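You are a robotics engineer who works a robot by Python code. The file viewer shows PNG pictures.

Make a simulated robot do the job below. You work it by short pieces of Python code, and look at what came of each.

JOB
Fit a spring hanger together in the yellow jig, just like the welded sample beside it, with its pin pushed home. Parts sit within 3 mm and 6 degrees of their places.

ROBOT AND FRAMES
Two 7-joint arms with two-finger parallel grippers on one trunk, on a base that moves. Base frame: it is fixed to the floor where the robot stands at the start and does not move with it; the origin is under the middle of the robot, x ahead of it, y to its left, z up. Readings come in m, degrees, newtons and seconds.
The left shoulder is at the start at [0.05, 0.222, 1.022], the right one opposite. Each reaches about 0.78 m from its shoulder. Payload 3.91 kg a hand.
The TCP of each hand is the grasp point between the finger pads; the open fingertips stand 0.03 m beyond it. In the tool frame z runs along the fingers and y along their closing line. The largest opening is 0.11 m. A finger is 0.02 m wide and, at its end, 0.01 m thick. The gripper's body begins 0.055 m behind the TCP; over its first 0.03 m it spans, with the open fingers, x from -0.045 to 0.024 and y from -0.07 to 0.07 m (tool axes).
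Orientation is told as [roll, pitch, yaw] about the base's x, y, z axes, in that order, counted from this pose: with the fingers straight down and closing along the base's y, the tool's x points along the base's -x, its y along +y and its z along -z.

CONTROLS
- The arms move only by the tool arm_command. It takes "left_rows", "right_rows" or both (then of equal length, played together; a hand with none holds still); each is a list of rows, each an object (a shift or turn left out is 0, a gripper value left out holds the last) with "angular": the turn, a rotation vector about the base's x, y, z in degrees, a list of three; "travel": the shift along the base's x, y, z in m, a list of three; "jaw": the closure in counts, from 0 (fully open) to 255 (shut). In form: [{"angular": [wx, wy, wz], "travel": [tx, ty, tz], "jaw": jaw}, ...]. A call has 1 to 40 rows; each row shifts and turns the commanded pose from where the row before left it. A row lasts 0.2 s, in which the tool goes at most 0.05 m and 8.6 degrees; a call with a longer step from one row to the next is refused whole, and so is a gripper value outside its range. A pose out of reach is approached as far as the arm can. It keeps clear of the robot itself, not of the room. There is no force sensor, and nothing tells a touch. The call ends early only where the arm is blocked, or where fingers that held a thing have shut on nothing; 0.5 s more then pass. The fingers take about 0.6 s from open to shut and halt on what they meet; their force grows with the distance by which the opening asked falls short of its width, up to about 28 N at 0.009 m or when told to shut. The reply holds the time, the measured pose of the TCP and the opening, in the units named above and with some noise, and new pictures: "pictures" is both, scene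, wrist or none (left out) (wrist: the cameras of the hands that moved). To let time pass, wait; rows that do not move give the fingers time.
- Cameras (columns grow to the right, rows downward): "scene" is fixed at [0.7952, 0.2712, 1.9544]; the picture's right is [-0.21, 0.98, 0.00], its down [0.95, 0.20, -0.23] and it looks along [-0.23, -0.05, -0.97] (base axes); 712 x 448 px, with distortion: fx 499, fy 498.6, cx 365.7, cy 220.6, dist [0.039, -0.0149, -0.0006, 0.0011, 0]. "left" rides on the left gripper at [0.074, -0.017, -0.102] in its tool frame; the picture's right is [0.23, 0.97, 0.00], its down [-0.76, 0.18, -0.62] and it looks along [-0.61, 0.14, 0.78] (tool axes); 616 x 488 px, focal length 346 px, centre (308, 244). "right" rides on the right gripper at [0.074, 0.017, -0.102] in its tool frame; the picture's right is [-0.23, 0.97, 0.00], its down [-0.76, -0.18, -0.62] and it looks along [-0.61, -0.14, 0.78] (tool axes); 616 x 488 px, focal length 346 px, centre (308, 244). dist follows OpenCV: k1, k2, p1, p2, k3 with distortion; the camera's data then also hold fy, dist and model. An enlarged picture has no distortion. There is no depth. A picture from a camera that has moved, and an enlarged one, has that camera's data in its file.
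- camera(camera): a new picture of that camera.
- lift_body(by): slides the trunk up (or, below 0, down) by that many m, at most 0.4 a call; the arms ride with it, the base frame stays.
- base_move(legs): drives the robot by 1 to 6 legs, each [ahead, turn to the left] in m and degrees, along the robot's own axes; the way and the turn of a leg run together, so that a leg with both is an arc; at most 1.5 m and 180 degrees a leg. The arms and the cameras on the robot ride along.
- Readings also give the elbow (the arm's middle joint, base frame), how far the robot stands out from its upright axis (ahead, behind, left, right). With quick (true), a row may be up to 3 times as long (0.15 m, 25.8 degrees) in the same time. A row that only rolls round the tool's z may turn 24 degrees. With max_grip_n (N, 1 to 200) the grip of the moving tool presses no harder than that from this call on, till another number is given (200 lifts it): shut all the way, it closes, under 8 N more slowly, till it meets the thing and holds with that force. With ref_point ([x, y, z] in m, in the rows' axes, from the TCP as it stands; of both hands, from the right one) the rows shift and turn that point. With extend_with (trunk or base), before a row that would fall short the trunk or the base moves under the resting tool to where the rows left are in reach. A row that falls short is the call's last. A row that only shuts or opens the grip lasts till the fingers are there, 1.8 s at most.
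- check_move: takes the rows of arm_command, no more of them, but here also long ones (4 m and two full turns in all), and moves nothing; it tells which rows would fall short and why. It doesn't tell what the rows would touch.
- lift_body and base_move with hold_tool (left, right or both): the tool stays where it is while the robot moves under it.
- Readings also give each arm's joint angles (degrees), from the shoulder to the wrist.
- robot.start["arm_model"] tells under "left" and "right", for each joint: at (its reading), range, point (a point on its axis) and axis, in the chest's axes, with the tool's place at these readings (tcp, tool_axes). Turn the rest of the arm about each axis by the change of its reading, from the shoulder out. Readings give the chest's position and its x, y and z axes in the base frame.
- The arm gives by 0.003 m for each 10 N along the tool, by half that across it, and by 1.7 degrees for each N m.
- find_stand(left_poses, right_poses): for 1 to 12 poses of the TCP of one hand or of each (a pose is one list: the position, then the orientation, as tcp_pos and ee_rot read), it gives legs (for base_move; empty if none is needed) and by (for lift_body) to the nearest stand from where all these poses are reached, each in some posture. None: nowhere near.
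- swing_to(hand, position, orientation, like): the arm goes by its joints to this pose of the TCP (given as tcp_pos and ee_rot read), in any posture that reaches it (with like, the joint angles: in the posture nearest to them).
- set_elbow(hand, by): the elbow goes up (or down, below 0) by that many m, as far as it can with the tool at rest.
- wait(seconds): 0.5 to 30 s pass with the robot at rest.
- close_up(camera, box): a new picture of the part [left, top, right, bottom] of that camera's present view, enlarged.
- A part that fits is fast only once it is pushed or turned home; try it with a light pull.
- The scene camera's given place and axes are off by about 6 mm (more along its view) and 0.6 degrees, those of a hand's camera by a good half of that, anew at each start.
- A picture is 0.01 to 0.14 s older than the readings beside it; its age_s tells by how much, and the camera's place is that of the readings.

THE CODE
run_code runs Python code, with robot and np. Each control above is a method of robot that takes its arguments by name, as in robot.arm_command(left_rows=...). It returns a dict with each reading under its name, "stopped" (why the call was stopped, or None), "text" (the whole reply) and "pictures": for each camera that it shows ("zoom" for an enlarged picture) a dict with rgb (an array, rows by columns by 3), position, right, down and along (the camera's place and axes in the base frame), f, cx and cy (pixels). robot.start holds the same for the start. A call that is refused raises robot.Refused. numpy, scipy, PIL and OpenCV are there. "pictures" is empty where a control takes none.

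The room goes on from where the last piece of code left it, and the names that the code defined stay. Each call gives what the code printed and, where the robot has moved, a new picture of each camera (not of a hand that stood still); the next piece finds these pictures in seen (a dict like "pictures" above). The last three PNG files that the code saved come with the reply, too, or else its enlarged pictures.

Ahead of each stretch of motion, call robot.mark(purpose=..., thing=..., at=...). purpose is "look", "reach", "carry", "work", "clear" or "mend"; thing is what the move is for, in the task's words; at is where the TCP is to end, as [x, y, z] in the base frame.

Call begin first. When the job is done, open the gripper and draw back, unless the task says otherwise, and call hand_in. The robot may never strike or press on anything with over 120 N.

Request:
begin()

```text
The code runs in /workdir/runs/start0.
clock: 0.0
left_tcp_pos: [0.4521, 0.3106, 1.1263]
left_ee_rot: [0.0, 0.0, 0.1]
left_opening: 0.1099
left_joint angles: [136.2, 42.6, -108.1, 68.7, 116.5, -115.2, 26.7]
left_elbow: [0.2162, 0.4072, 1.1865]
right_tcp_pos: [0.3919, -0.0981, 1.2301]
right_ee_rot: [0.0, -0.1, -0.1]
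right_opening: 0.11
right_joint angles: [152.8, 10.2, -120.0, 55.0, -31.7, 115.2, -138.6]
right_elbow: [0.1929, -0.257, 1.2791]
trunk travel left (down, up): [-0.264, 0.218]
robot x, y, heading: [-0.0012, -0.0014, 0.1]
stands out: [0.499, 0.293, 0.476, 0.333]
chest position: [0.0005, -0.0, 1.022]
chest axes: [[1.0, 0.0, 0.0], [0.0, 1.0, 0.0], [0.0, 0.0, 1.0]]
at 0 s; pictures: scene, right, left
```

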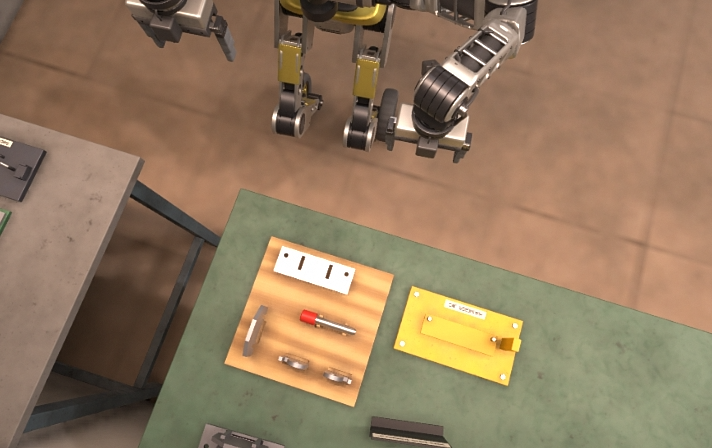

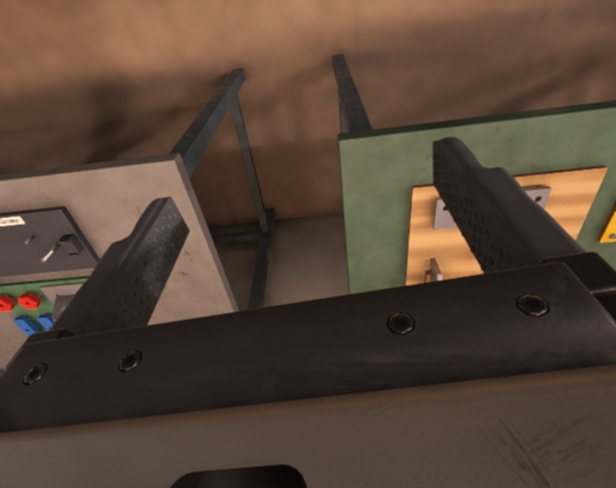

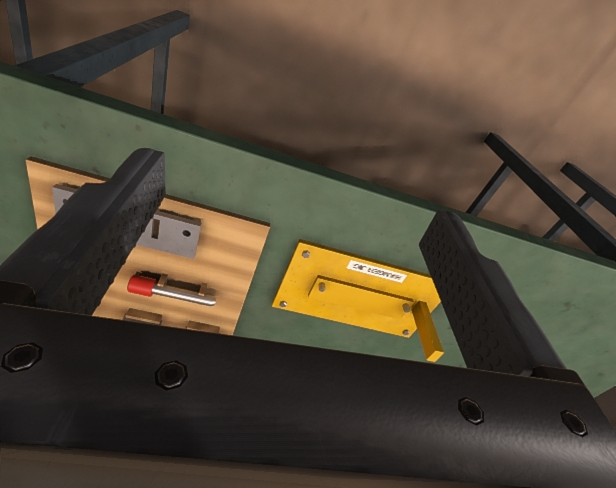

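```python
from PIL import Image
import json
print(robot.start.keys())
print(json.dumps({k:v for k,v in robot.start.items() if k not in('pictures','text')},default=str))
def save(p,name): Image.fromarray(np.asarray(p['rgb']).astype(np.uint8)).save(name)
Z={}
for n,b in dict(tray=[215,225,405,415],jig=[385,275,535,395],bot=[180,380,470,448]).items():
    r=robot.close_up(camera='scene',box=b); p=r['pictures']['zoom']; Z[n]=p; save(p,n+'.png')
    print({k:v for k,v in p.items() if k!='rgb'},p['rgb'].shape)
```

```text
dict_keys(['stopped', 'text', 'clock', 'left_tcp_pos', 'left_ee_rot', 'left_opening', 'left_joint angles', 'left_elbow', 'right_tcp_pos', 'right_ee_rot', 'right_opening', 'right_joint angles', 'right_elbow', 'trunk travel left (down, up)', 'robot x, y, heading', 'stands out', 'chest position', 'chest axes', 'pictures', 'arm_model'])
{"stopped": null, "clock": 0.0, "left_tcp_pos": [0.4521, 0.3106, 1.1263], "left_ee_rot": [0.0, 0.0, 0.1], "left_opening": 0.1099, "left_joint angles": [136.2, 42.6, -108.1, 68.7, 116.5, -115.2, 26.7], "left_elbow": [0.2162, 0.4072, 1.1865], "right_tcp_pos": [0.3919, -0.0981, 1.2301], "right_ee_rot": [0.0, -0.1, -0.1], "right_opening": 0.11, "right_joint angles": [152.8, 10.2, -120.0, 55.0, -31.7, 115.2, -138.6], "right_elbow": [0.1929, -0.257, 1.2791], "trunk travel left (down, up)": [-0.264, 0.218], "robot x, y, heading": [-0.0012, -0.0014, 0.1], "stands out": [0.499, 0.293, 0.476, 0.333], "chest position": [0.0005, -0.0, 1.022], "chest axes": [[1.0, 0.0, 0.0], [0.0, 1.0, 0.0], [0.0, 0.0, 1.0]], "arm_model": {"left": {"at": [136.18, 42.61, -108.09, 68.68, 116.54, -115.17, 26.71], "range": [[-66.0, 170.0], [-23.0, 147.0], [-147.0, 147.0], [2.0, 144.0], [-164.0, 164.0], [-115.0, 115.0], [-172.0, 172.0]], "point": [[0.05, 0.1578, 0.0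], [0.05, 0.2222, 0.0], [0.0955, 0.2827, 0.0474], [0.2151, 0.4097, 0.163], [0.2943, 0.39, 0.2103], [0.4527, 0.3106, 0.2936], [0.4527, 0.3106, 0.2386]], "axis": [[0.0, -1.0, 0.0], [-0.7215, 0.0, 0.6924], [-0.5096, -0.677, -0.531], [0.5403, 0.2285, -0.8099], [-0.8091, 0.4056, -0.4253], [-0.4484, -0.8939, 0.0005], [0.0002, 0.0004, 1.0]], "slides": [false, false, false, false, false, false, false], "tcp": [0.4527, 0.3105, 0.1036], "tool_axes": [[-1.0, -0.0013, 0.0002], [-0.0013, 1.0, -0.0004], [-0.0002, -0.0004, -1.0]]}, "right": {"at": [152.79, 10.22, -119.97, 55.04, -31.68, 115.16, -138.61], "range": [[-66.0, 170.0], [-23.0, 147.0], [-147.0, 147.0], [2.0, 144.0], [-164.0, 164.0], [-115.0, 115.0], [-172.0, 172.0]], "point": [[0.05, -0.1578, 0.0], [0.05, -0.2222, 0.0], [0.0902, -0.2381, 0.0781], [0.1942, -0.258, 0.2586], [0.2583, -0.2157, 0.3133], [0.3914, -0.0987, 0.3968], [0.3915, -0.0987, 0.3418]], "axis": [[0.0, -1.0, 0.0], [0.8894, 0.0, -0.4572], [0.4499, -0.1775, 0.8752], [-0.7299, 0.4917, 0.4749], [0.6796, 0.597, 0.4263], [-0.6599, 0.7513, -0.0002], [0.0011, 0.0007, -1.0]], "slides": [false, false, false, false, false, false, false], "tcp": [0.3916, -0.0986, 0.2068], "tool_axes": [[-1.0, 0.0017, -0.0011], [0.0017, 1.0, 0.0007], [0.0011, 0.0007, -1.0]]}}}
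{'position': array([0.7952, 0.2712, 1.9544]), 'right': array([-0.2057,  0.9786,  0.    ]), 'down': array([ 0.952 ,  0.2001, -0.2317]), 'along': array([-0.2267, -0.0477, -0.9728]), 'f': 1184.5, 'cx': 487.7, 'cy': -10.6, 'age_s': 0.11} (449, 712, 3)
{'position': array([0.7952, 0.2712, 1.9544]), 'right': array([-0.2057,  0.9786,  0.    ]), 'down': array([ 0.952 ,  0.2001, -0.2317]), 'along': array([-0.2267, -0.0477, -0.9728]), 'f': 1873.2, 'cx': 3.9, 'cy': -203.7, 'age_s': 0.11} (449, 712, 3)
{'position': array([0.7952, 0.2712, 1.9544]), 'right': array([-0.2057,  0.9786,  0.    ]), 'down': array([ 0.952 ,  0.2001, -0.2317]), 'along': array([-0.2267, -0.0477, -0.9728]), 'f': 1233.1, 'cx': 455.8, 'cy': -118.0, 'age_s': 0.11} (449, 712, 3)
at 0 s; pictures: tray.png, jig.png, bot.png
```

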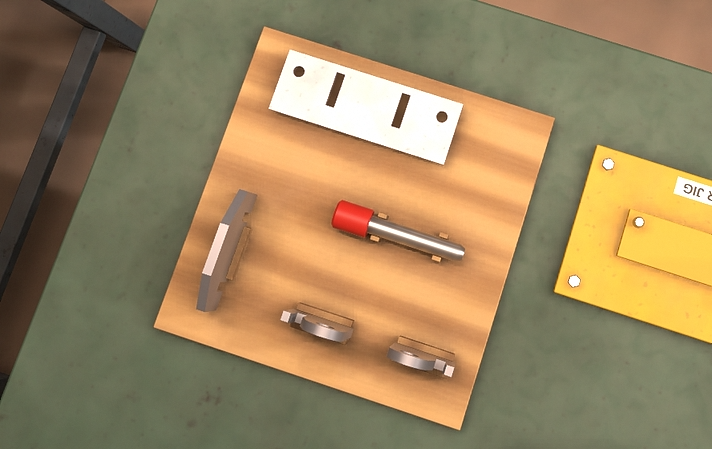

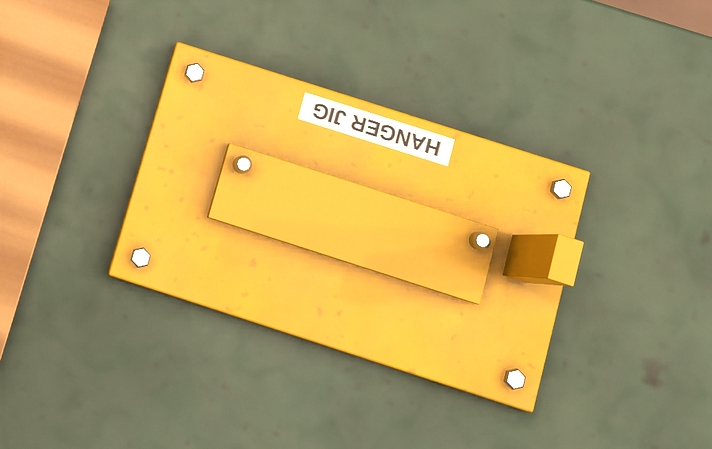

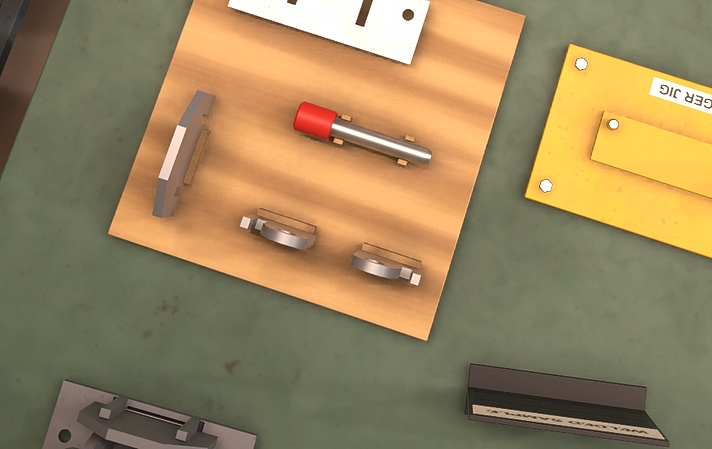

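```python
def zoom(cam,b,n):
    r=robot.close_up(camera=cam,box=b); p=r['pictures']['zoom']; Z[n]=p; save(p,n+'.png')
    print(n,{k:(np.round(v,4) if k!='age_s' else v) for k,v in p.items() if k in('f','cx','cy','position')},p['rgb'].shape); return p
zoom('scene',[190,385,295,448],'samp')
zoom('scene',[265,335,365,398],'lugs')
zoom('scene',[205,298,305,361],'bridge')
```

```text
samp {'position': array([0.7952, 0.2712, 1.9544]), 'f': np.float64(3406.9), 'cx': np.float64(1191.8), 'cy': np.float64(-1105.1)} (449, 712, 3)
lugs {'position': array([0.7952, 0.2712, 1.9544]), 'f': np.float64(3563.6), 'cx': np.float64(717.2), 'cy': np.float64(-814.6)} (449, 712, 3)
bridge {'position': array([0.7952, 0.2712, 1.9544]), 'f': np.float64(3556.6), 'cx': np.float64(1142.4), 'cy': np.float64(-550.1)} (449, 712, 3)
at 0 s; pictures: samp.png, lugs.png, bridge.png
```

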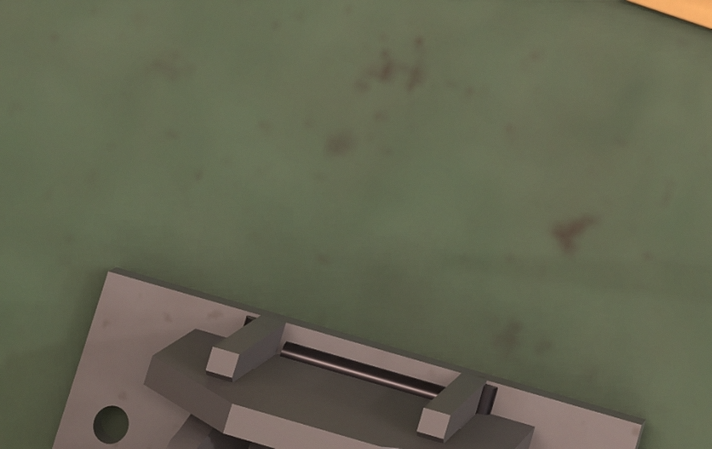

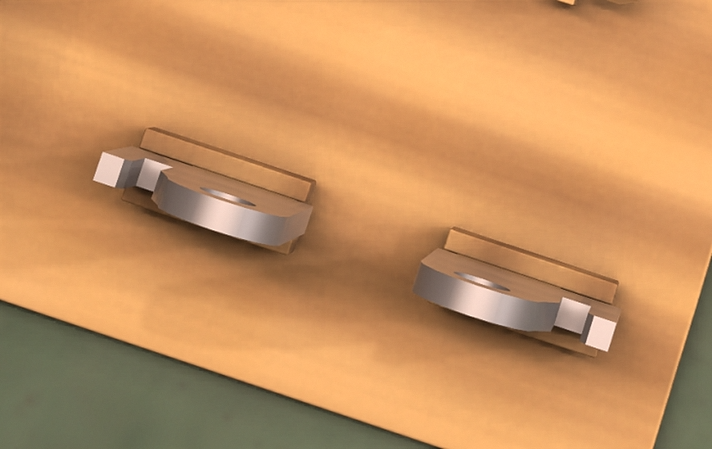

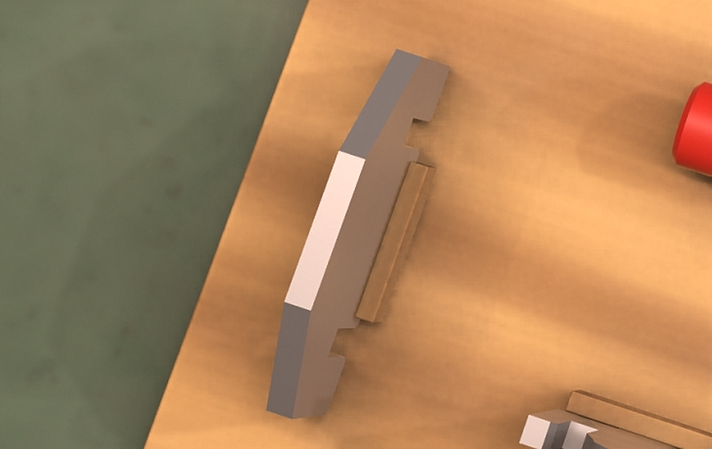

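```python
zoom('left',[260,220,460,378],'Ljig')
zoom('left',[20,140,280,346],'Ltray')
zoom('right',[390,140,616,319],'Rtray')
for c in ('scene','left','right'):
    print(c,{k:v for k,v in robot.start['pictures'][c].items() if k!='rgb'})
```

```text
Ljig {'position': array([0.3776, 0.2937, 1.2279]), 'f': np.float64(1065.4), 'cx': np.float64(147.8), 'cy': np.float64(74.6)} (488, 616, 3)
Ltray {'position': array([0.3776, 0.2937, 1.2279]), 'f': np.float64(819.5), 'cx': np.float64(682.3), 'cy': np.float64(246.4)} (488, 616, 3)
Rtray {'position': array([ 0.318 , -0.0811,  1.3306]), 'f': np.float64(942.9), 'cx': np.float64(-223.5), 'cy': np.float64(283.5)} (488, 616, 3)
scene {'position': array([0.7952, 0.2712, 1.9544]), 'right': array([-0.2057,  0.9786,  0.    ]), 'down': array([ 0.952 ,  0.2001, -0.2317]), 'along': array([-0.2267, -0.0477, -0.9728]), 'f': 499.0, 'cx': 365.7, 'cy': 220.6, 'fy': 498.6, 'dist': array([ 0.039 , -0.0149, -0.0006,  0.0011,  0.    ]), 'model': 'radial', 'age_s': 0.11}
left {'position': array([0.3776, 0.2937, 1.2279]), 'right': array([-2.281e-01,  9.736e-01, -2.000e-04]), 'down': array([0.7616, 0.1786, 0.623 ]), 'along': array([ 0.6066,  0.142 , -0.7822]), 'f': 345.9, 'cx': 308.0, 'cy': 244.0, 'age_s': 0.106}
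right {'position': array([ 0.318 , -0.0811,  1.3306]), 'right': array([0.2299, 0.9732, 0.    ]), 'down': array([ 0.7605, -0.1797,  0.624 ]), 'along': array([ 0.6073, -0.1434, -0.7814]), 'f': 345.9, 'cx': 308.0, 'cy': 244.0, 'age_s': 0.115}
at 0 s; pictures: Ljig.png, Ltray.png, Rtray.png
```

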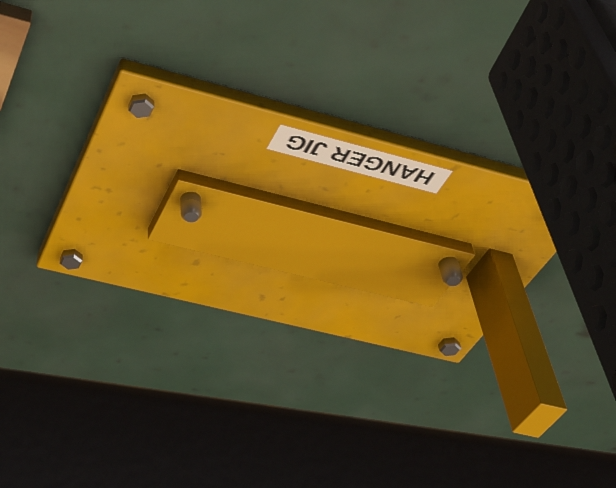

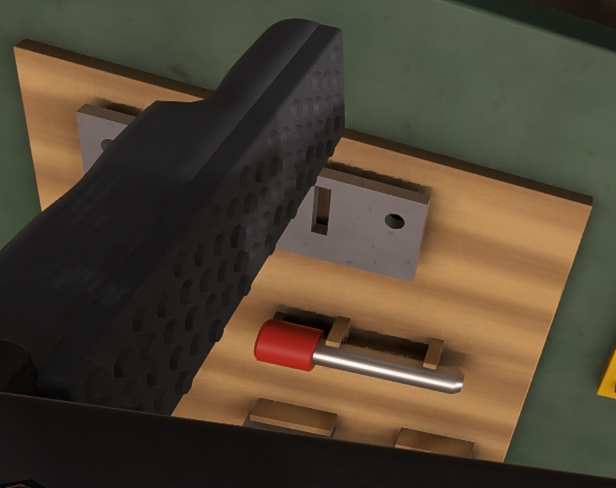

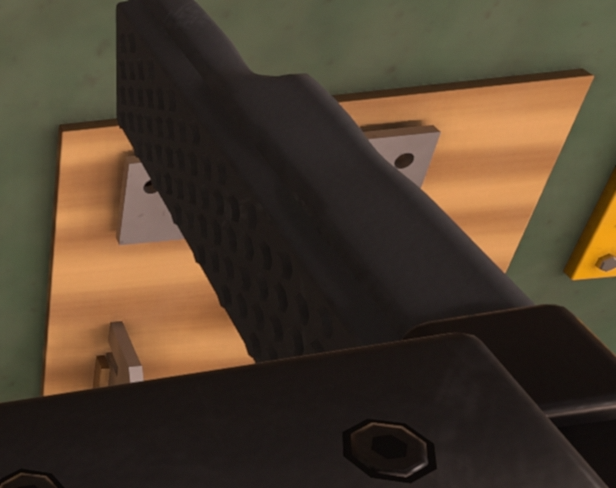

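```python
def ray(p,u,v):
    d=np.array(p['along'])+np.array(p['right'])*(u-p['cx'])/p['f']+np.array(p['down'])*(v-p['cy'])/p['f']
    return np.array(p['position']),d/np.linalg.norm(d)
def tri(*obs):
    A=np.zeros((3,3));b=np.zeros(3);R=[]
    for p,u,v in obs:
        if isinstance(p,str):p=Z[p]
        o,d=ray(p,u,v);M=np.eye(3)-np.outer(d,d);A+=M;b+=M@o;R.append((o,M))
    x=np.linalg.solve(A,b)
    return np.round(x,4),np.round([np.linalg.norm(M@(x-o))*1000 for o,M in R],1)
def onz(p,u,v,z):
    if isinstance(p,str):p=Z[p]
    o,d=ray(p,u,v);return o+d*(z-o[2])/d[2]
def proj(p,X):
    if isinstance(p,str):p=Z[p]
    d=np.array(X)-p['position'];w=d@p['along']
    return np.stack([p['cx']+p['f']*(d@p['right'])/w,p['cy']+p['f']*(d@p['down'])/w],-1)
for n,o in dict(
 bolt1=[('jig',194,72),('Ljig',141,106)],
 bolt2=[('jig',140,258),('Ljig',70,260)],
 bolt3=[('jig',515,380),('Ljig',450,348)],
 c1=[('jig',177,43),('Ljig',121,69)],
 c2=[('jig',109,274),('Ljig',38,266)],
 c3=[('jig',533,411),('Ljig',459,362)],
 pad1=[('jig',229,144),('Ljig',177,180)],
 pad2=[('jig',208,217),('Ljig',149,237)],
 pin1=[('jig',243,164),('Ljig',190,213)],
 pin2=[('jig',483,241),('Ljig',453,277)],
 post1=[('jig',558,234),('Ljig',541,403)],
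 post2=[('jig',584,241),('Ljig',567,409)],
 post3=[('jig',573,286),('Ljig',539,437)],
 post4=[('jig',547,278),('Ljig',513,432)],
 tray1=[('tray',264,28),('Ltray',14,47),('Rtray',60,131)],
 tray2=[('tray',555,119),('Ltray',592,205),('Rtray',594,76)],
 pl1=[('tray',290,50),('Ltray',77,111),('Rtray',128,163)],
 pl2=[('tray',463,104),('Ltray',429,203),('Rtray',440,131)],
 pl3=[('tray',444,164),('Ltray',414,280)],
 pl4=[('tray',269,108),('Rtray',119,243)],
 hole2=[('tray',442,117),('Ltray',395,221),('Rtray',404,160)],
 tip=[('tray',464,254),('Ltray',462,383)],
 ).items(): print(n,*tri(*o))
```

```text
bolt1 [0.6786 0.36   0.8633] [1. 1.]
bolt2 [0.7878 0.3487 0.8623] [0.4 0.4]
bolt3 [0.8096 0.5654 0.8633] [0.1 0.1]
c1 [0.6637 0.3476 0.8586] [0.9 0.9]
c2 [0.8    0.3337 0.8587] [0.6 0.6]
c3 [0.8241 0.5782 0.86  ] [0.2 0.2]
pad1 [0.7152 0.3862 0.8679] [0.6 0.6]
pad2 [0.7576 0.3824 0.8664] [0.9 0.9]
pin1 [0.7252 0.3949 0.8779] [0.5 0.5]
pin2 [0.7393 0.5333 0.8778] [0.2 0.2]
post1 [0.7315 0.5532 0.9521] [0.4 0.4]
post2 [0.7324 0.5665 0.9525] [0. 0.]
post3 [0.7559 0.5644 0.9519] [0.3 0.3]
post4 [0.7547 0.5508 0.9522] [0.5 0.5]
tray1 [0.6191 0.0162 0.8535] [1.2 1.8 1.7]
tray2 [0.6487 0.304  0.8549] [1.3 1.6 1.8]
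pl1 [0.6376 0.0494 0.8708] [0.9 1.6 1.5]
pl2 [0.6549 0.2183 0.8708] [1.6 2.2 1.8]
pl3 [0.7108 0.2137 0.874 ] [0.8 0.8]
pl4 [0.6936 0.0437 0.869 ] [0.5 0.5]
hole2 [0.6703 0.2016 0.8715] [1.3 2.  1.7]
tip [0.7848 0.2476 0.8804] [0. 0.]
at 0 s; pictures: none, as the robot has not moved
```

```python
import cv2
from scipy.spatial.transform import Rotation as Rot
S=robot.start['pictures']['scene']
def und(u,v):
    K=np.array([[S['f'],0,S['cx']],[0,S['fy'],S['cy']],[0,0,1]])
    x=cv2.undistortPoints(np.array([[[u,v]]],float),K,S['dist'])[0,0]
    return S['cx']+S['f']*x[0],S['cy']+S['f']*x[1]
for n,(u,v) in dict(tcorner=(241,188),tedge=(711,333),tleft=(140,447),otab=(143,157)).items(): print(n,onz(S,*und(u,v),0.846).round(3))
print('cheekA top',onz('lugs',215,218,0.93).round(4),'B',onz('lugs',480,300,0.93).round(4))
print('bridge top',onz('bridge',325,230,0.91).round(4))
print('samp',onz('samp',108,271,0.855).round(4),onz('samp',642,425,0.855).round(4),onz('samp',111,424,0.855).round(4))
poses=[[0.674,0.131,0.89,0,0,-96],[0.745,0.463,0.895,0,0,-96],[0.87,0.14,0.93,0,0,-96],[0.88,0.235,0.93,0,0,84],[0.87,0.14,1.03,0,0,-96],[0.88,0.235,1.03,0,0,84],[0.735,0.43,0.95,0,0,-6],[0.74,0.5,1.02,0,0,-6],[0.79,0.04,0.92,0,0,-6],[0.77,0.46,1.03,0,0,-96],[0.77,0.14,0.89,0,0,-96],[0.72,0.3,0.94,0,0,-96]]
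r=robot.find_stand(left_poses=poses);print(r['text'])
```

```text
tcorner [ 0.52  -0.082  0.846]
tedge [0.627 0.987 0.846]
tleft [ 1.097 -0.136  0.846]
otab [ 0.494 -0.324  0.846]
cheekA top [0.8722 0.1455 0.93  ] B [0.8783 0.222  0.93  ]
bridge top [0.8252 0.0378 0.91  ]
samp [ 1.0254 -0.0156  0.855 ] [1.0342 0.153  0.855 ] [ 1.0666 -0.0028  0.855 ]
legs: [[0.0, 26.6], [0.3354, 0.0], [0.0, -56.6]]
by: 0.1
at 0 s; pictures: scene
```

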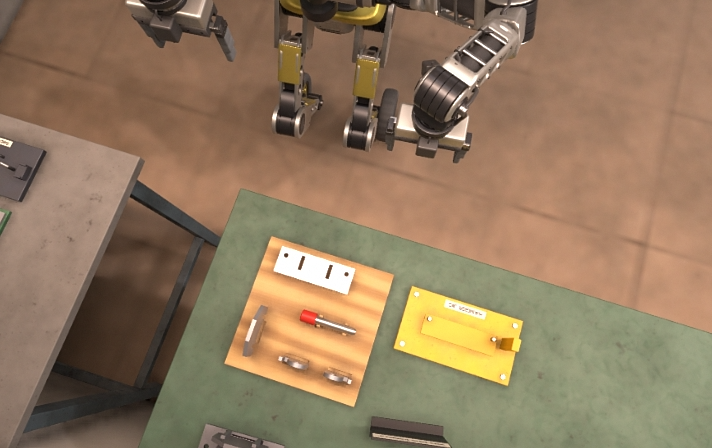

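```python
zoom('scene',[200,0,470,170],'rob')
from scipy.optimize import least_squares
AM=robot.start['arm_model']
def fk(h,q,pts=False):
    m=AM[h];R=np.eye(3);t=np.zeros(3);P=[]
    for i in range(7):
        a=np.array(m['axis'][i]);a=a/np.linalg.norm(a);p=np.array(m['point'][i])
        P.append(R@p+t)
        th=np.radians(q[i]-m['at'][i]);K=np.array([[0,-a[2],a[1]],[a[2],0,-a[0]],[-a[1],a[0],0]])
        Ri=np.eye(3)+np.sin(th)*K+(1-np.cos(th))*K@K
        t=R@(p-Ri@p)+t;R=R@Ri
    o=(R@np.array(m['tcp'])+t,R@np.array(m['tool_axes']).T)
    return o+(np.array(P),) if pts else o
R0=np.diag([-1.,1,-1])
def Rof(rpy): return Rot.from_euler('xyz',rpy,degrees=True).as_matrix()@R0
def rpyof(R): return Rot.from_matrix(R@R0.T).as_euler('xyz',degrees=True)
def ik(h,p,R,q0):
    lo,hi=np.array(AM[h]['range']).T
    def f(q):
        pp,RR=fk(h,q);return np.r_[(pp-p)*1000,np.degrees(Rot.from_matrix(RR@R.T).as_rotvec())*3,(q-q0)*0.003]
    s=least_squares(f,np.clip(q0,lo+1.1,hi-1.1),bounds=(lo+1,hi-1),max_nfev=40)
    return s.x,np.linalg.norm(s.fun[:6])
print(fk('left',np.zeros(7),True))
for n,(u,v) in dict(a=(360,150),b=(290,138)).items():
  for z in (0,0.1,0.2,0.3,0.4,0.5): print(n,onz(S,*und(u,v),z).round(3))
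```

```text
rob {'position': array([0.7952, 0.2712, 1.9544]), 'f': np.float64(1320.2), 'cx': np.float64(436.9), 'cy': np.float64(580.8)} (449, 712, 3)
(array([ 0.05011104,  0.22221095, -0.77560491]), array([[-1.00000085e+00, -1.57914400e-04,  6.52296101e-06],
       [-1.57994527e-04,  1.00000091e+00, -1.91849282e-05],
       [-7.03993475e-06, -1.94459738e-05, -1.00000010e+00]]), array([[ 0.05      ,  0.1578    ,  0.        ],
       [ 0.05      ,  0.2222    ,  0.        ],
       [ 0.04999004,  0.22224486, -0.0893155 ],
       [ 0.07004335,  0.22222541, -0.29762868],
       [ 0.05004928,  0.22224086, -0.38981467],
       [ 0.05008289,  0.22223603, -0.58560489],
       [ 0.05008322,  0.22225957, -0.64060489]]))
a [0.049 0.09  0.   ]
a [0.087 0.099 0.1  ]
a [0.125 0.108 0.2  ]
a [0.163 0.118 0.3  ]
a [0.202 0.127 0.4  ]
a [0.24  0.136 0.5  ]
b [ 0.057 -0.208  0.   ]
b [ 0.095 -0.183  0.1  ]
b [ 0.133 -0.159  0.2  ]
b [ 0.17  -0.134  0.3  ]
b [ 0.208 -0.11   0.4  ]
b [ 0.246 -0.085  0.5  ]
at 0 s; pictures: rob.png
```

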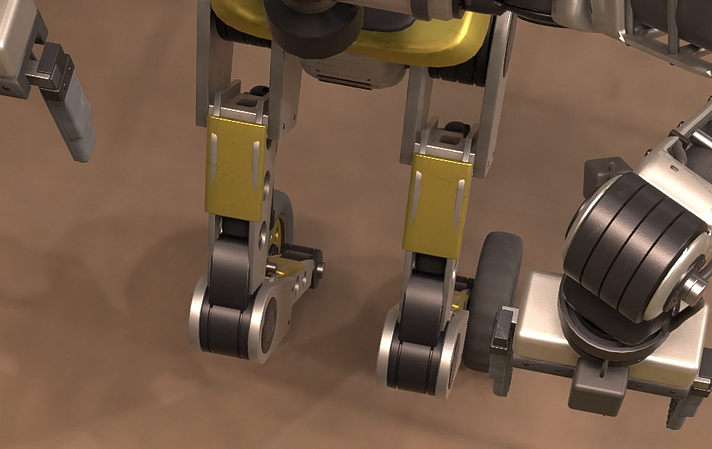

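```python
key=dict(plate=[0.674,0.131,0.89],jig=[0.745,0.463,0.895],jigH=[0.745,0.463,1.03],chA=[0.872,0.145,0.93],chAH=[0.872,0.145,1.02],chB=[0.878,0.222,0.93],br=[0.825,0.038,0.92],pin=[0.77,0.14,0.89],pinJ=[0.72,0.31,0.94])
qL=np.array(AM['left']['at'])
for bx,lift in ((0.29,0.12),(0.29,0.2)):
  print('---',bx,lift)
  for n,p in key.items():
    for yaw in(-96,-6,84):
        q0=qL.copy();q0[6]+=yaw
        q,e=ik('left',np.array(p)-[bx,0,1.022+lift],Rof([0,0,yaw]),q0)
        print(n,yaw,q.round(0),round(e,1))
for c in('left','right'):
    p=dict(robot.start['pictures'][c]);p['position']=p['position']+[0.29,0,0.14]
    print(c,proj(p,np.array([[1.025,-0.016,0.855],[1.034,0.153,0.855],[1.09,-0.02,0.94],[1.095,0.15,0.94]])).round(0))
```

```text
--- 0.29 0.12
plate -96 [  99.   38. -113.  114.   89.  -72.  -21.] 0.0
plate -6 [  99.   38. -113.  114.   90.  -71.   69.] 0.0
plate 84 [  99.   38. -113.  114.   89.  -71.  159.] 0.0
jig -96 [  97.   69. -111.   80.   95.  -76.  -86.] 0.0
jig -6 [ 100.   68. -115.   80.   97.  -75.    4.] 0.0
jig 84 [ 100.   68. -115.   80.   97.  -75.   94.] 0.0
jigH -96 [ 120.   67. -116.   79.  101.  -93.  -87.] 0.0
jigH -6 [ 120.   67. -116.   79.  101.  -93.    3.] 0.0
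jigH 84 [ 120.   67. -116.   79.  100.  -93.   93.] 0.0
chA -96 [  98.   17. -114.   55.  109.  -78.  -61.] 0.0
chA -6 [  98.   17. -114.   55.  110.  -77.   29.] 0.0
chA 84 [  98.   17. -113.   55.  109.  -78.  119.] 0.0
chAH -96 [ 106.   16. -110.   53.  112.  -87.  -63.] 0.0
chAH -6 [ 106.   16. -111.   53.  112.  -87.   27.] 0.0
chAH 84 [ 106.   16. -110.   53.  112.  -87.  117.] 0.0
chB -96 [  98.   25. -113.   55.  108.  -78.  -70.] 0.0
chB -6 [  98.   25. -113.   55.  108.  -78.   20.] 0.0
chB 84 [  98.   25. -113.   55.  108.  -78.  110.] 0.0
br -96 [  98.    8. -112.   63.  107.  -75.  -45.] 0.0
br -6 [  98.    8. -112.   63.  107.  -75.   45.] 0.0
br 84 [  98.    8. -112.   63.  107.  -75.  135.] 0.0
pin -96 [  99.   30. -115.   90.   98.  -70.  -39.] 0.0
pin -6 [  99.   30. -115.   90.   98.  -70.   51.] 0.0
pin 84 [  99.   30. -115.   90.   99.  -70.  141.] 0.0
pinJ -96 [ 110.   62. -117.  105.   97.  -78.  -56.] 0.0
pinJ -6 [ 110.   62. -118.  105.   97.  -78.   34.] 0.0
pinJ 84 [ 107.   62. -114.  105.   96.  -80.  124.] 0.0
--- 0.29 0.2
plate -96 [  88.   35. -116.  109.   79.  -65.  -20.] 0.0
plate -6 [  88.   35. -115.  109.   79.  -65.   70.] 0.0
plate 84 [  88.   35. -115.  109.   79.  -65.  160.] 0.0
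jig -96 [ 76.  66. -97.  74.  90. -69. -87.] 0.0
jig -6 [  78.   66. -100.   74.   91.  -69.    3.] 0.0
jig 84 [  78.   66. -100.   74.   91.  -69.   93.] 0.0
jigH -96 [ 111.   69. -119.   81.   99.  -82.  -86.] 0.0
jigH -6 [ 107.   69. -114.   81.   97.  -83.    4.] 0.0
jigH 84 [ 108.   69. -114.   81.   97.  -83.   94.] 0.0
chA -96 [  90.   14. -116.   50.  107.  -70.  -63.] 0.0
chA -6 [  90.   14. -116.   50.  108.  -70.   27.] 0.0
chA 84 [  91.   14. -118.   50.  109.  -69.  117.] 0.0
chAH -96 [  99.   17. -113.   55.  109.  -79.  -61.] 0.0
chAH -6 [  99.   17. -113.   55.  109.  -79.   29.] 0.0
chAH 84 [ 100.   17. -115.   55.  111.  -78.  118.] 0.0
chB -96 [  89.   23. -115.   50.  106.  -71.  -71.] 0.0
chB -6 [  90.   22. -116.   50.  107.  -70.   19.] 0.0
chB 84 [  89.   23. -115.   50.  106.  -71.  109.] 0.0
br -96 [  89.    6. -115.   58.  103.  -69.  -46.] 0.0
br -6 [  89.    6. -115.   58.  103.  -69.   44.] 0.0
br 84 [  89.    6. -115.   58.  103.  -69.  134.] 0.0
pin -96 [  89.   27. -117.   85.   92.  -63.  -39.] 0.0
pin -6 [  90.   27. -117.   85.   92.  -63.   51.] 0.0
pin 84 [  90.   27. -117.   85.   92.  -63.  141.] 0.0
pinJ -96 [  97.   60. -117.  102.   89.  -69.  -55.] 0.0
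pinJ -6 [  97.   60. -117.  102.   89.  -69.   35.] 0.0
pinJ 84 [  99.   60. -119.  102.   90.  -68.  125.] 0.0
left [[ 77. 182.]
 [182. 206.]
 [ 54. 243.]
 [165. 264.]]
right [[384. 206.]
 [468. 194.]
 [392. 256.]
 [480. 243.]]
at 0 s; pictures: none, as the robot has not moved
```

```python
print(onz(robot.start['pictures']['right'],338,56,0),onz(robot.start['pictures']['left'],183,12,0), onz(robot.start['pictures']['right'],238,70,0))
for c in('left','right'):
    p=dict(robot.start['pictures'][c]);p['position']=p['position']+[0.286,0.085,0.12]
    print(c,proj(p,np.array([[1.025,-0.016,0.855],[1.034,0.153,0.855],[1.09,-0.02,0.94],[1.095,0.15,0.94],[0.872,0.145,0.93],[0.878,0.222,0.93],[0.825,0.038,0.92],[0.745,0.463,0.87]])).round(0))
for n,p in key.items():
    for yaw in(-96,84):
        q0=qL.copy();q0[6]+=yaw
        q,e=ik('left',np.array(p)-[0.286,0.085,1.142],Rof([0,0,yaw]),q0)
        print(n,yaw,q.round(0),round(e,1))
```

```text
[ 0.57199631 -0.03517576  0.        ] [ 0.55996017 -0.04359401  0.        ] [ 0.5345033  -0.38474957  0.        ]
left [[ 14. 179.]
 [126. 205.]
 [-14. 244.]
 [105. 265.]
 [ 82. 126.]
 [148. 144.]
 [-24.  60.]
 [359.  69.]]
right [[345. 221.]
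 [428. 209.]
 [352. 271.]
 [438. 259.]
 [433. 152.]
 [484. 145.]
 [361. 136.]
 [658.  -3.]]
plate -96 [  91.   23. -103.  106.   87.  -78.  -14.] 0.0
plate 84 [  92.   23. -104.  106.   88.  -77.  166.] 0.0
jig -96 [  99.   63. -113.   90.   94.  -75.  -70.] 0.0
jig 84 [  99.   63. -113.   90.   94.  -75.  110.] 0.0
jigH -96 [ 118.   63. -113.   89.  102.  -92.  -72.] 0.0
jigH 84 [ 118.   63. -113.   89.  102.  -92.  108.] 0.0
chA -96 [  96.    2. -112.   42.  110.  -80.  -59.] 0.0
chA 84 [  96.    3. -112.   42.  110.  -80.  121.] 0.0
chAH -96 [ 104.    2. -110.   40.  113.  -89.  -60.] 0.0
chAH 84 [ 104.    2. -110.   40.  113.  -89.  120.] 0.0
chB -96 [  97.   13. -113.   49.  110.  -79.  -64.] 0.0
chB 84 [  97.   13. -113.   49.  109.  -79.  116.] 0.0
br -96 [  95.   -9. -112.   43.  110.  -79.  -47.] 0.0
br 84 [  95.   -9. -112.   43.  110.  -79.  133.] 0.0
pin -96 [  94.   17. -108.   82.   96.  -74.  -33.] 0.0
pin 84 [  94.   17. -107.   82.   96.  -74.  147.] 0.0
pinJ -96 [ 109.   49. -117.  106.   99.  -75.  -43.] 0.0
pinJ 84 [ 109.   49. -117.  106.   99.  -75.  137.] 0.0
at 0 s; pictures: none, as the robot has not moved
```

```python
robot.mark(purpose='reach',thing='base plate of the spring hanger',at=[0.74,0.37,1.246])
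r=robot.lift_body(by=0.12);print(r['text'])
r=robot.base_move(legs=[[0.149,24],[0.149,-24]]);print(r['text'])
last=r
```

```text
clock: 2.0
left_tcp_pos: [0.4532, 0.3092, 1.2447]
left_ee_rot: [0.0, 0.1, 0.1]
left_opening: 0.1099
left_joint angles: [136.0, 42.7, -108.0, 68.8, 116.4, -115.2, 26.8]
left_elbow: [0.2133, 0.4109, 1.3043]
right_tcp_pos: [0.3918, -0.0978, 1.3487]
right_ee_rot: [0.0, 0.0, -0.1]
right_opening: 0.11
right_joint angles: [152.8, 10.3, -120.1, 55.4, -31.6, 114.9, -138.5]
right_elbow: [0.1929, -0.2609, 1.3999]
trunk travel left (down, up): [-0.384, 0.098]
robot x, y, heading: [-0.0012, -0.0014, 0.1]
stands out: [0.499, 0.293, 0.477, 0.333]
chest position: [0.0002, 0.0005, 1.1427]
chest axes: [[1.0, 0.0, -0.0001], [0.0, 1.0, -0.0001], [0.0001, 0.0001, 1.0]]
clock: 9.2
left_tcp_pos: [0.7222, 0.3877, 1.2455]
left_ee_rot: [0.0, 0.0, 1.9]
left_opening: 0.1099
left_joint angles: [136.0, 42.7, -107.8, 68.8, 116.4, -115.2, 26.8]
left_elbow: [0.481, 0.4768, 1.3075]
right_tcp_pos: [0.6731, -0.024, 1.3481]
right_ee_rot: [0.0, -0.1, 1.7]
right_opening: 0.11
right_joint angles: [152.8, 10.3, -119.9, 55.4, -31.7, 115.0, -138.4]
right_elbow: [0.4809, -0.1902, 1.4014]
trunk travel left (down, up): [-0.385, 0.098]
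robot x, y, heading: [0.2783, 0.0627, 2.0]
stands out: [0.499, 0.293, 0.477, 0.333]
chest position: [0.2795, 0.0635, 1.1428]
chest axes: [[0.9995, 0.0312, 0.0], [-0.0312, 0.9995, 0.0], [0.0, 0.0, 1.0]]
stopped in leg 2: the robot was blocked (the scanner: something stands in the base's way); the commanded pose is now the measured one
at 9 s; pictures: scene, right, left
```

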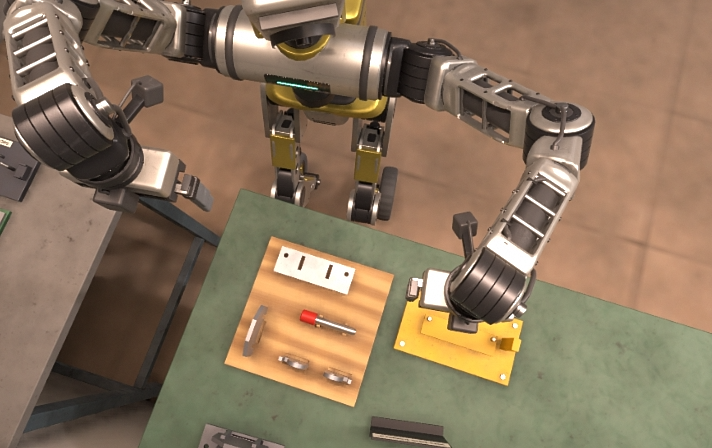

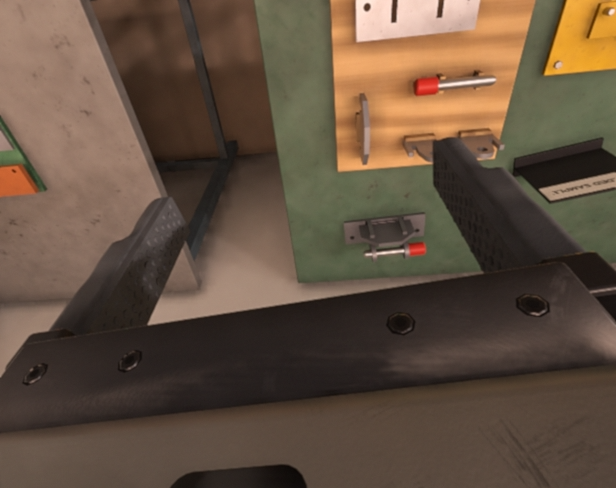

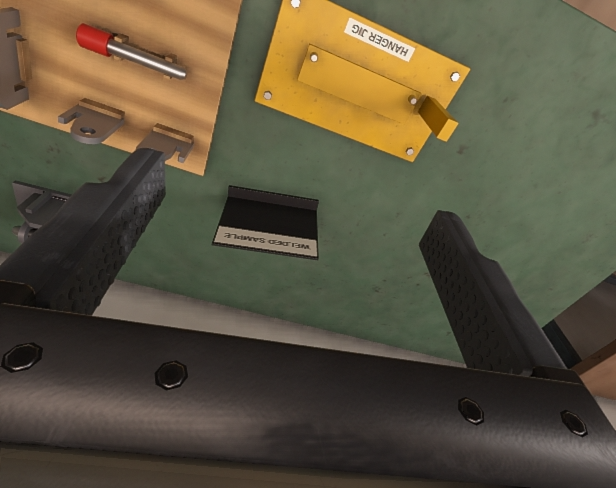

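```python
Z['L1']=seen['left'];Z['R1']=seen['right'];Z['L0']=robot.start['pictures']['left'];Z['R0']=robot.start['pictures']['right']
zoom('right',[334,195,437,277],'Rsamp')
zoom('left',[45,80,148,162],'LchA')
zoom('left',[0,165,103,247],'Lsamp')
```

```text
Rsamp {'position': array([ 0.5981, -0.0067,  1.4494]), 'f': np.float64(2058.6), 'cx': np.float64(-153.2), 'cy': np.float64(291.6)} (488, 616, 3)
LchA {'position': array([0.6492, 0.3666, 1.3484]), 'f': np.float64(2058.6), 'cx': np.float64(1566.7), 'cy': np.float64(976.0)} (488, 616, 3)
Lsamp {'position': array([0.6492, 0.3666, 1.3484]), 'f': np.float64(2058.6), 'cx': np.float64(1833.0), 'cy': np.float64(470.1)} (488, 616, 3)
at 9 s; pictures: Rsamp.png, LchA.png, Lsamp.png
```

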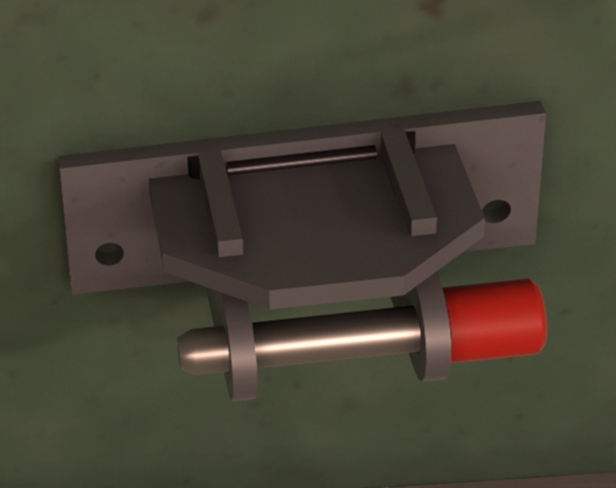

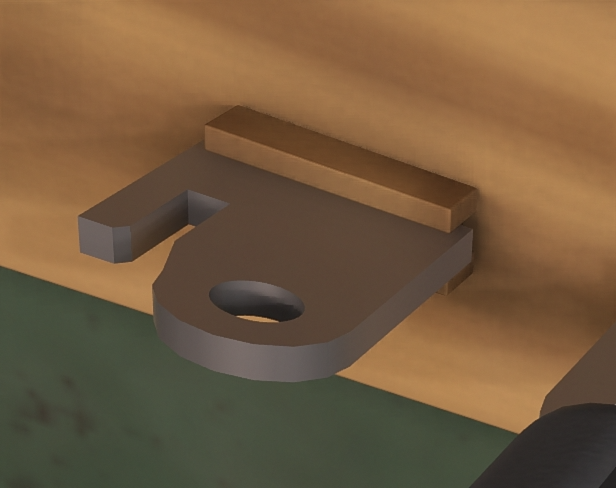

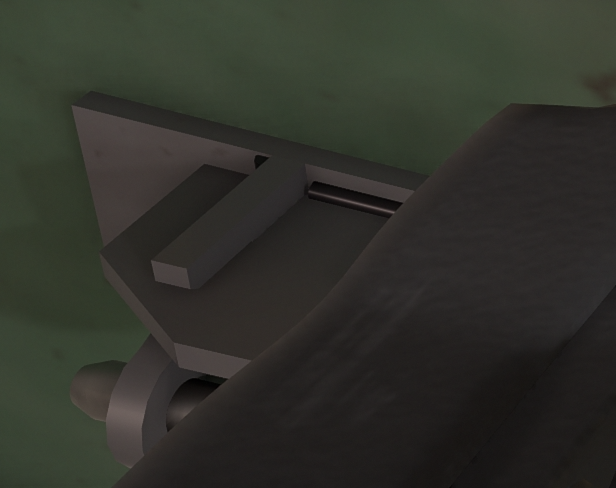

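```python
for i in range(3):
    r=robot.camera(camera='left');print(r['text'][:100],r['pictures']['left']['position'],r['pictures']['left']['along'])
zoom('left',[250,0,475,178],'Ljig1')
zoom('left',[0,0,215,170],'Ltray1')
zoom('right',[315,0,535,174],'Rtray1')
```

```text
taken [0.6492 0.3666 1.3484] [ 0.6018  0.1606 -0.7822]
taken [0.6492 0.3666 1.3484] [ 0.6018  0.1606 -0.7822]
taken [0.6492 0.3666 1.3484] [ 0.6018  0.1606 -0.7822]
Ljig1 {'position': array([0.6492, 0.3666, 1.3484]), 'f': np.float64(947.1), 'cx': np.float64(158.8), 'cy': np.float64(668.0)} (488, 616, 3)
Ltray1 {'position': array([0.6492, 0.3666, 1.3484]), 'f': np.float64(991.1), 'cx': np.float64(882.5), 'cy': np.float64(699.1)} (488, 616, 3)
Rtray1 {'position': array([ 0.5981, -0.0067,  1.4494]), 'f': np.float64(968.6), 'cx': np.float64(-19.6), 'cy': np.float64(683.2)} (488, 616, 3)
at 9 s; pictures: Ljig1.png, Ltray1.png, Rtray1.png
```

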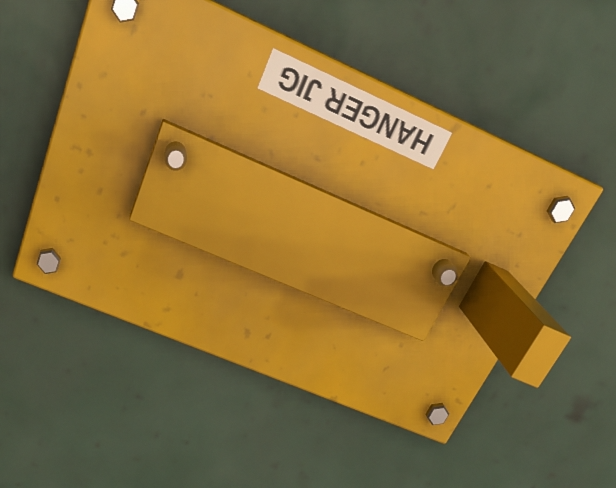

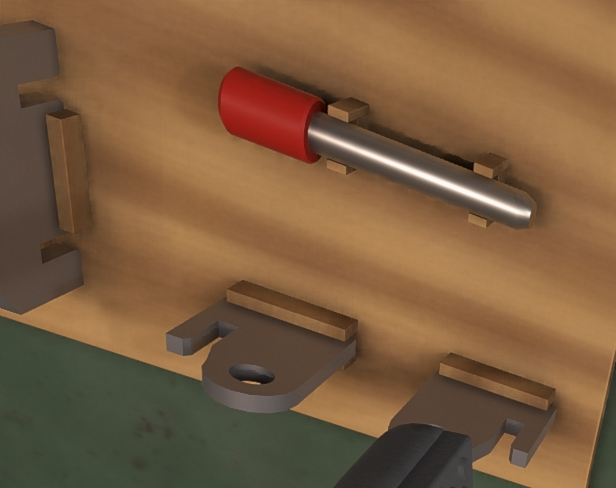

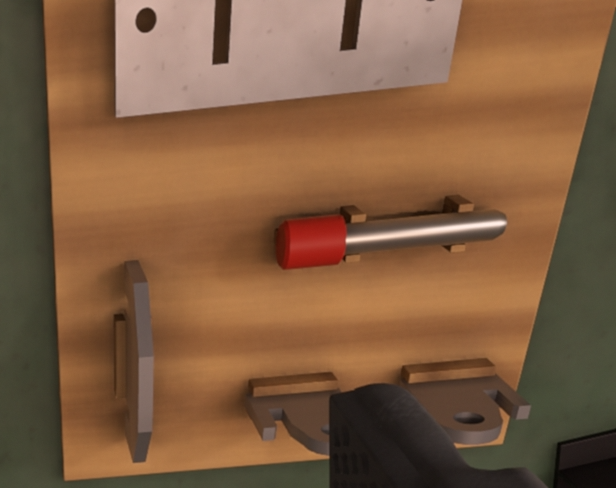

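```python
zoom('scene',[258,235,372,307],'Splate')
zoom('left',[290,25,430,136],'Lpins1')
zoom('right',[430,110,533,192],'RchB')
```

```text
Splate {'position': array([0.7952, 0.2712, 1.9544]), 'f': np.float64(3111.5), 'cx': np.float64(671.6), 'cy': np.float64(-90.0)} (449, 712, 3)
Lpins1 {'position': array([0.6492, 0.3666, 1.3484]), 'f': np.float64(1520.8), 'cx': np.float64(79.4), 'cy': np.float64(962.8)} (488, 616, 3)
RchB {'position': array([ 0.5981, -0.0067,  1.4494]), 'f': np.float64(2058.6), 'cx': np.float64(-724.5), 'cy': np.float64(797.5)} (488, 616, 3)
at 9 s; pictures: Splate.png, Lpins1.png, RchB.png
```

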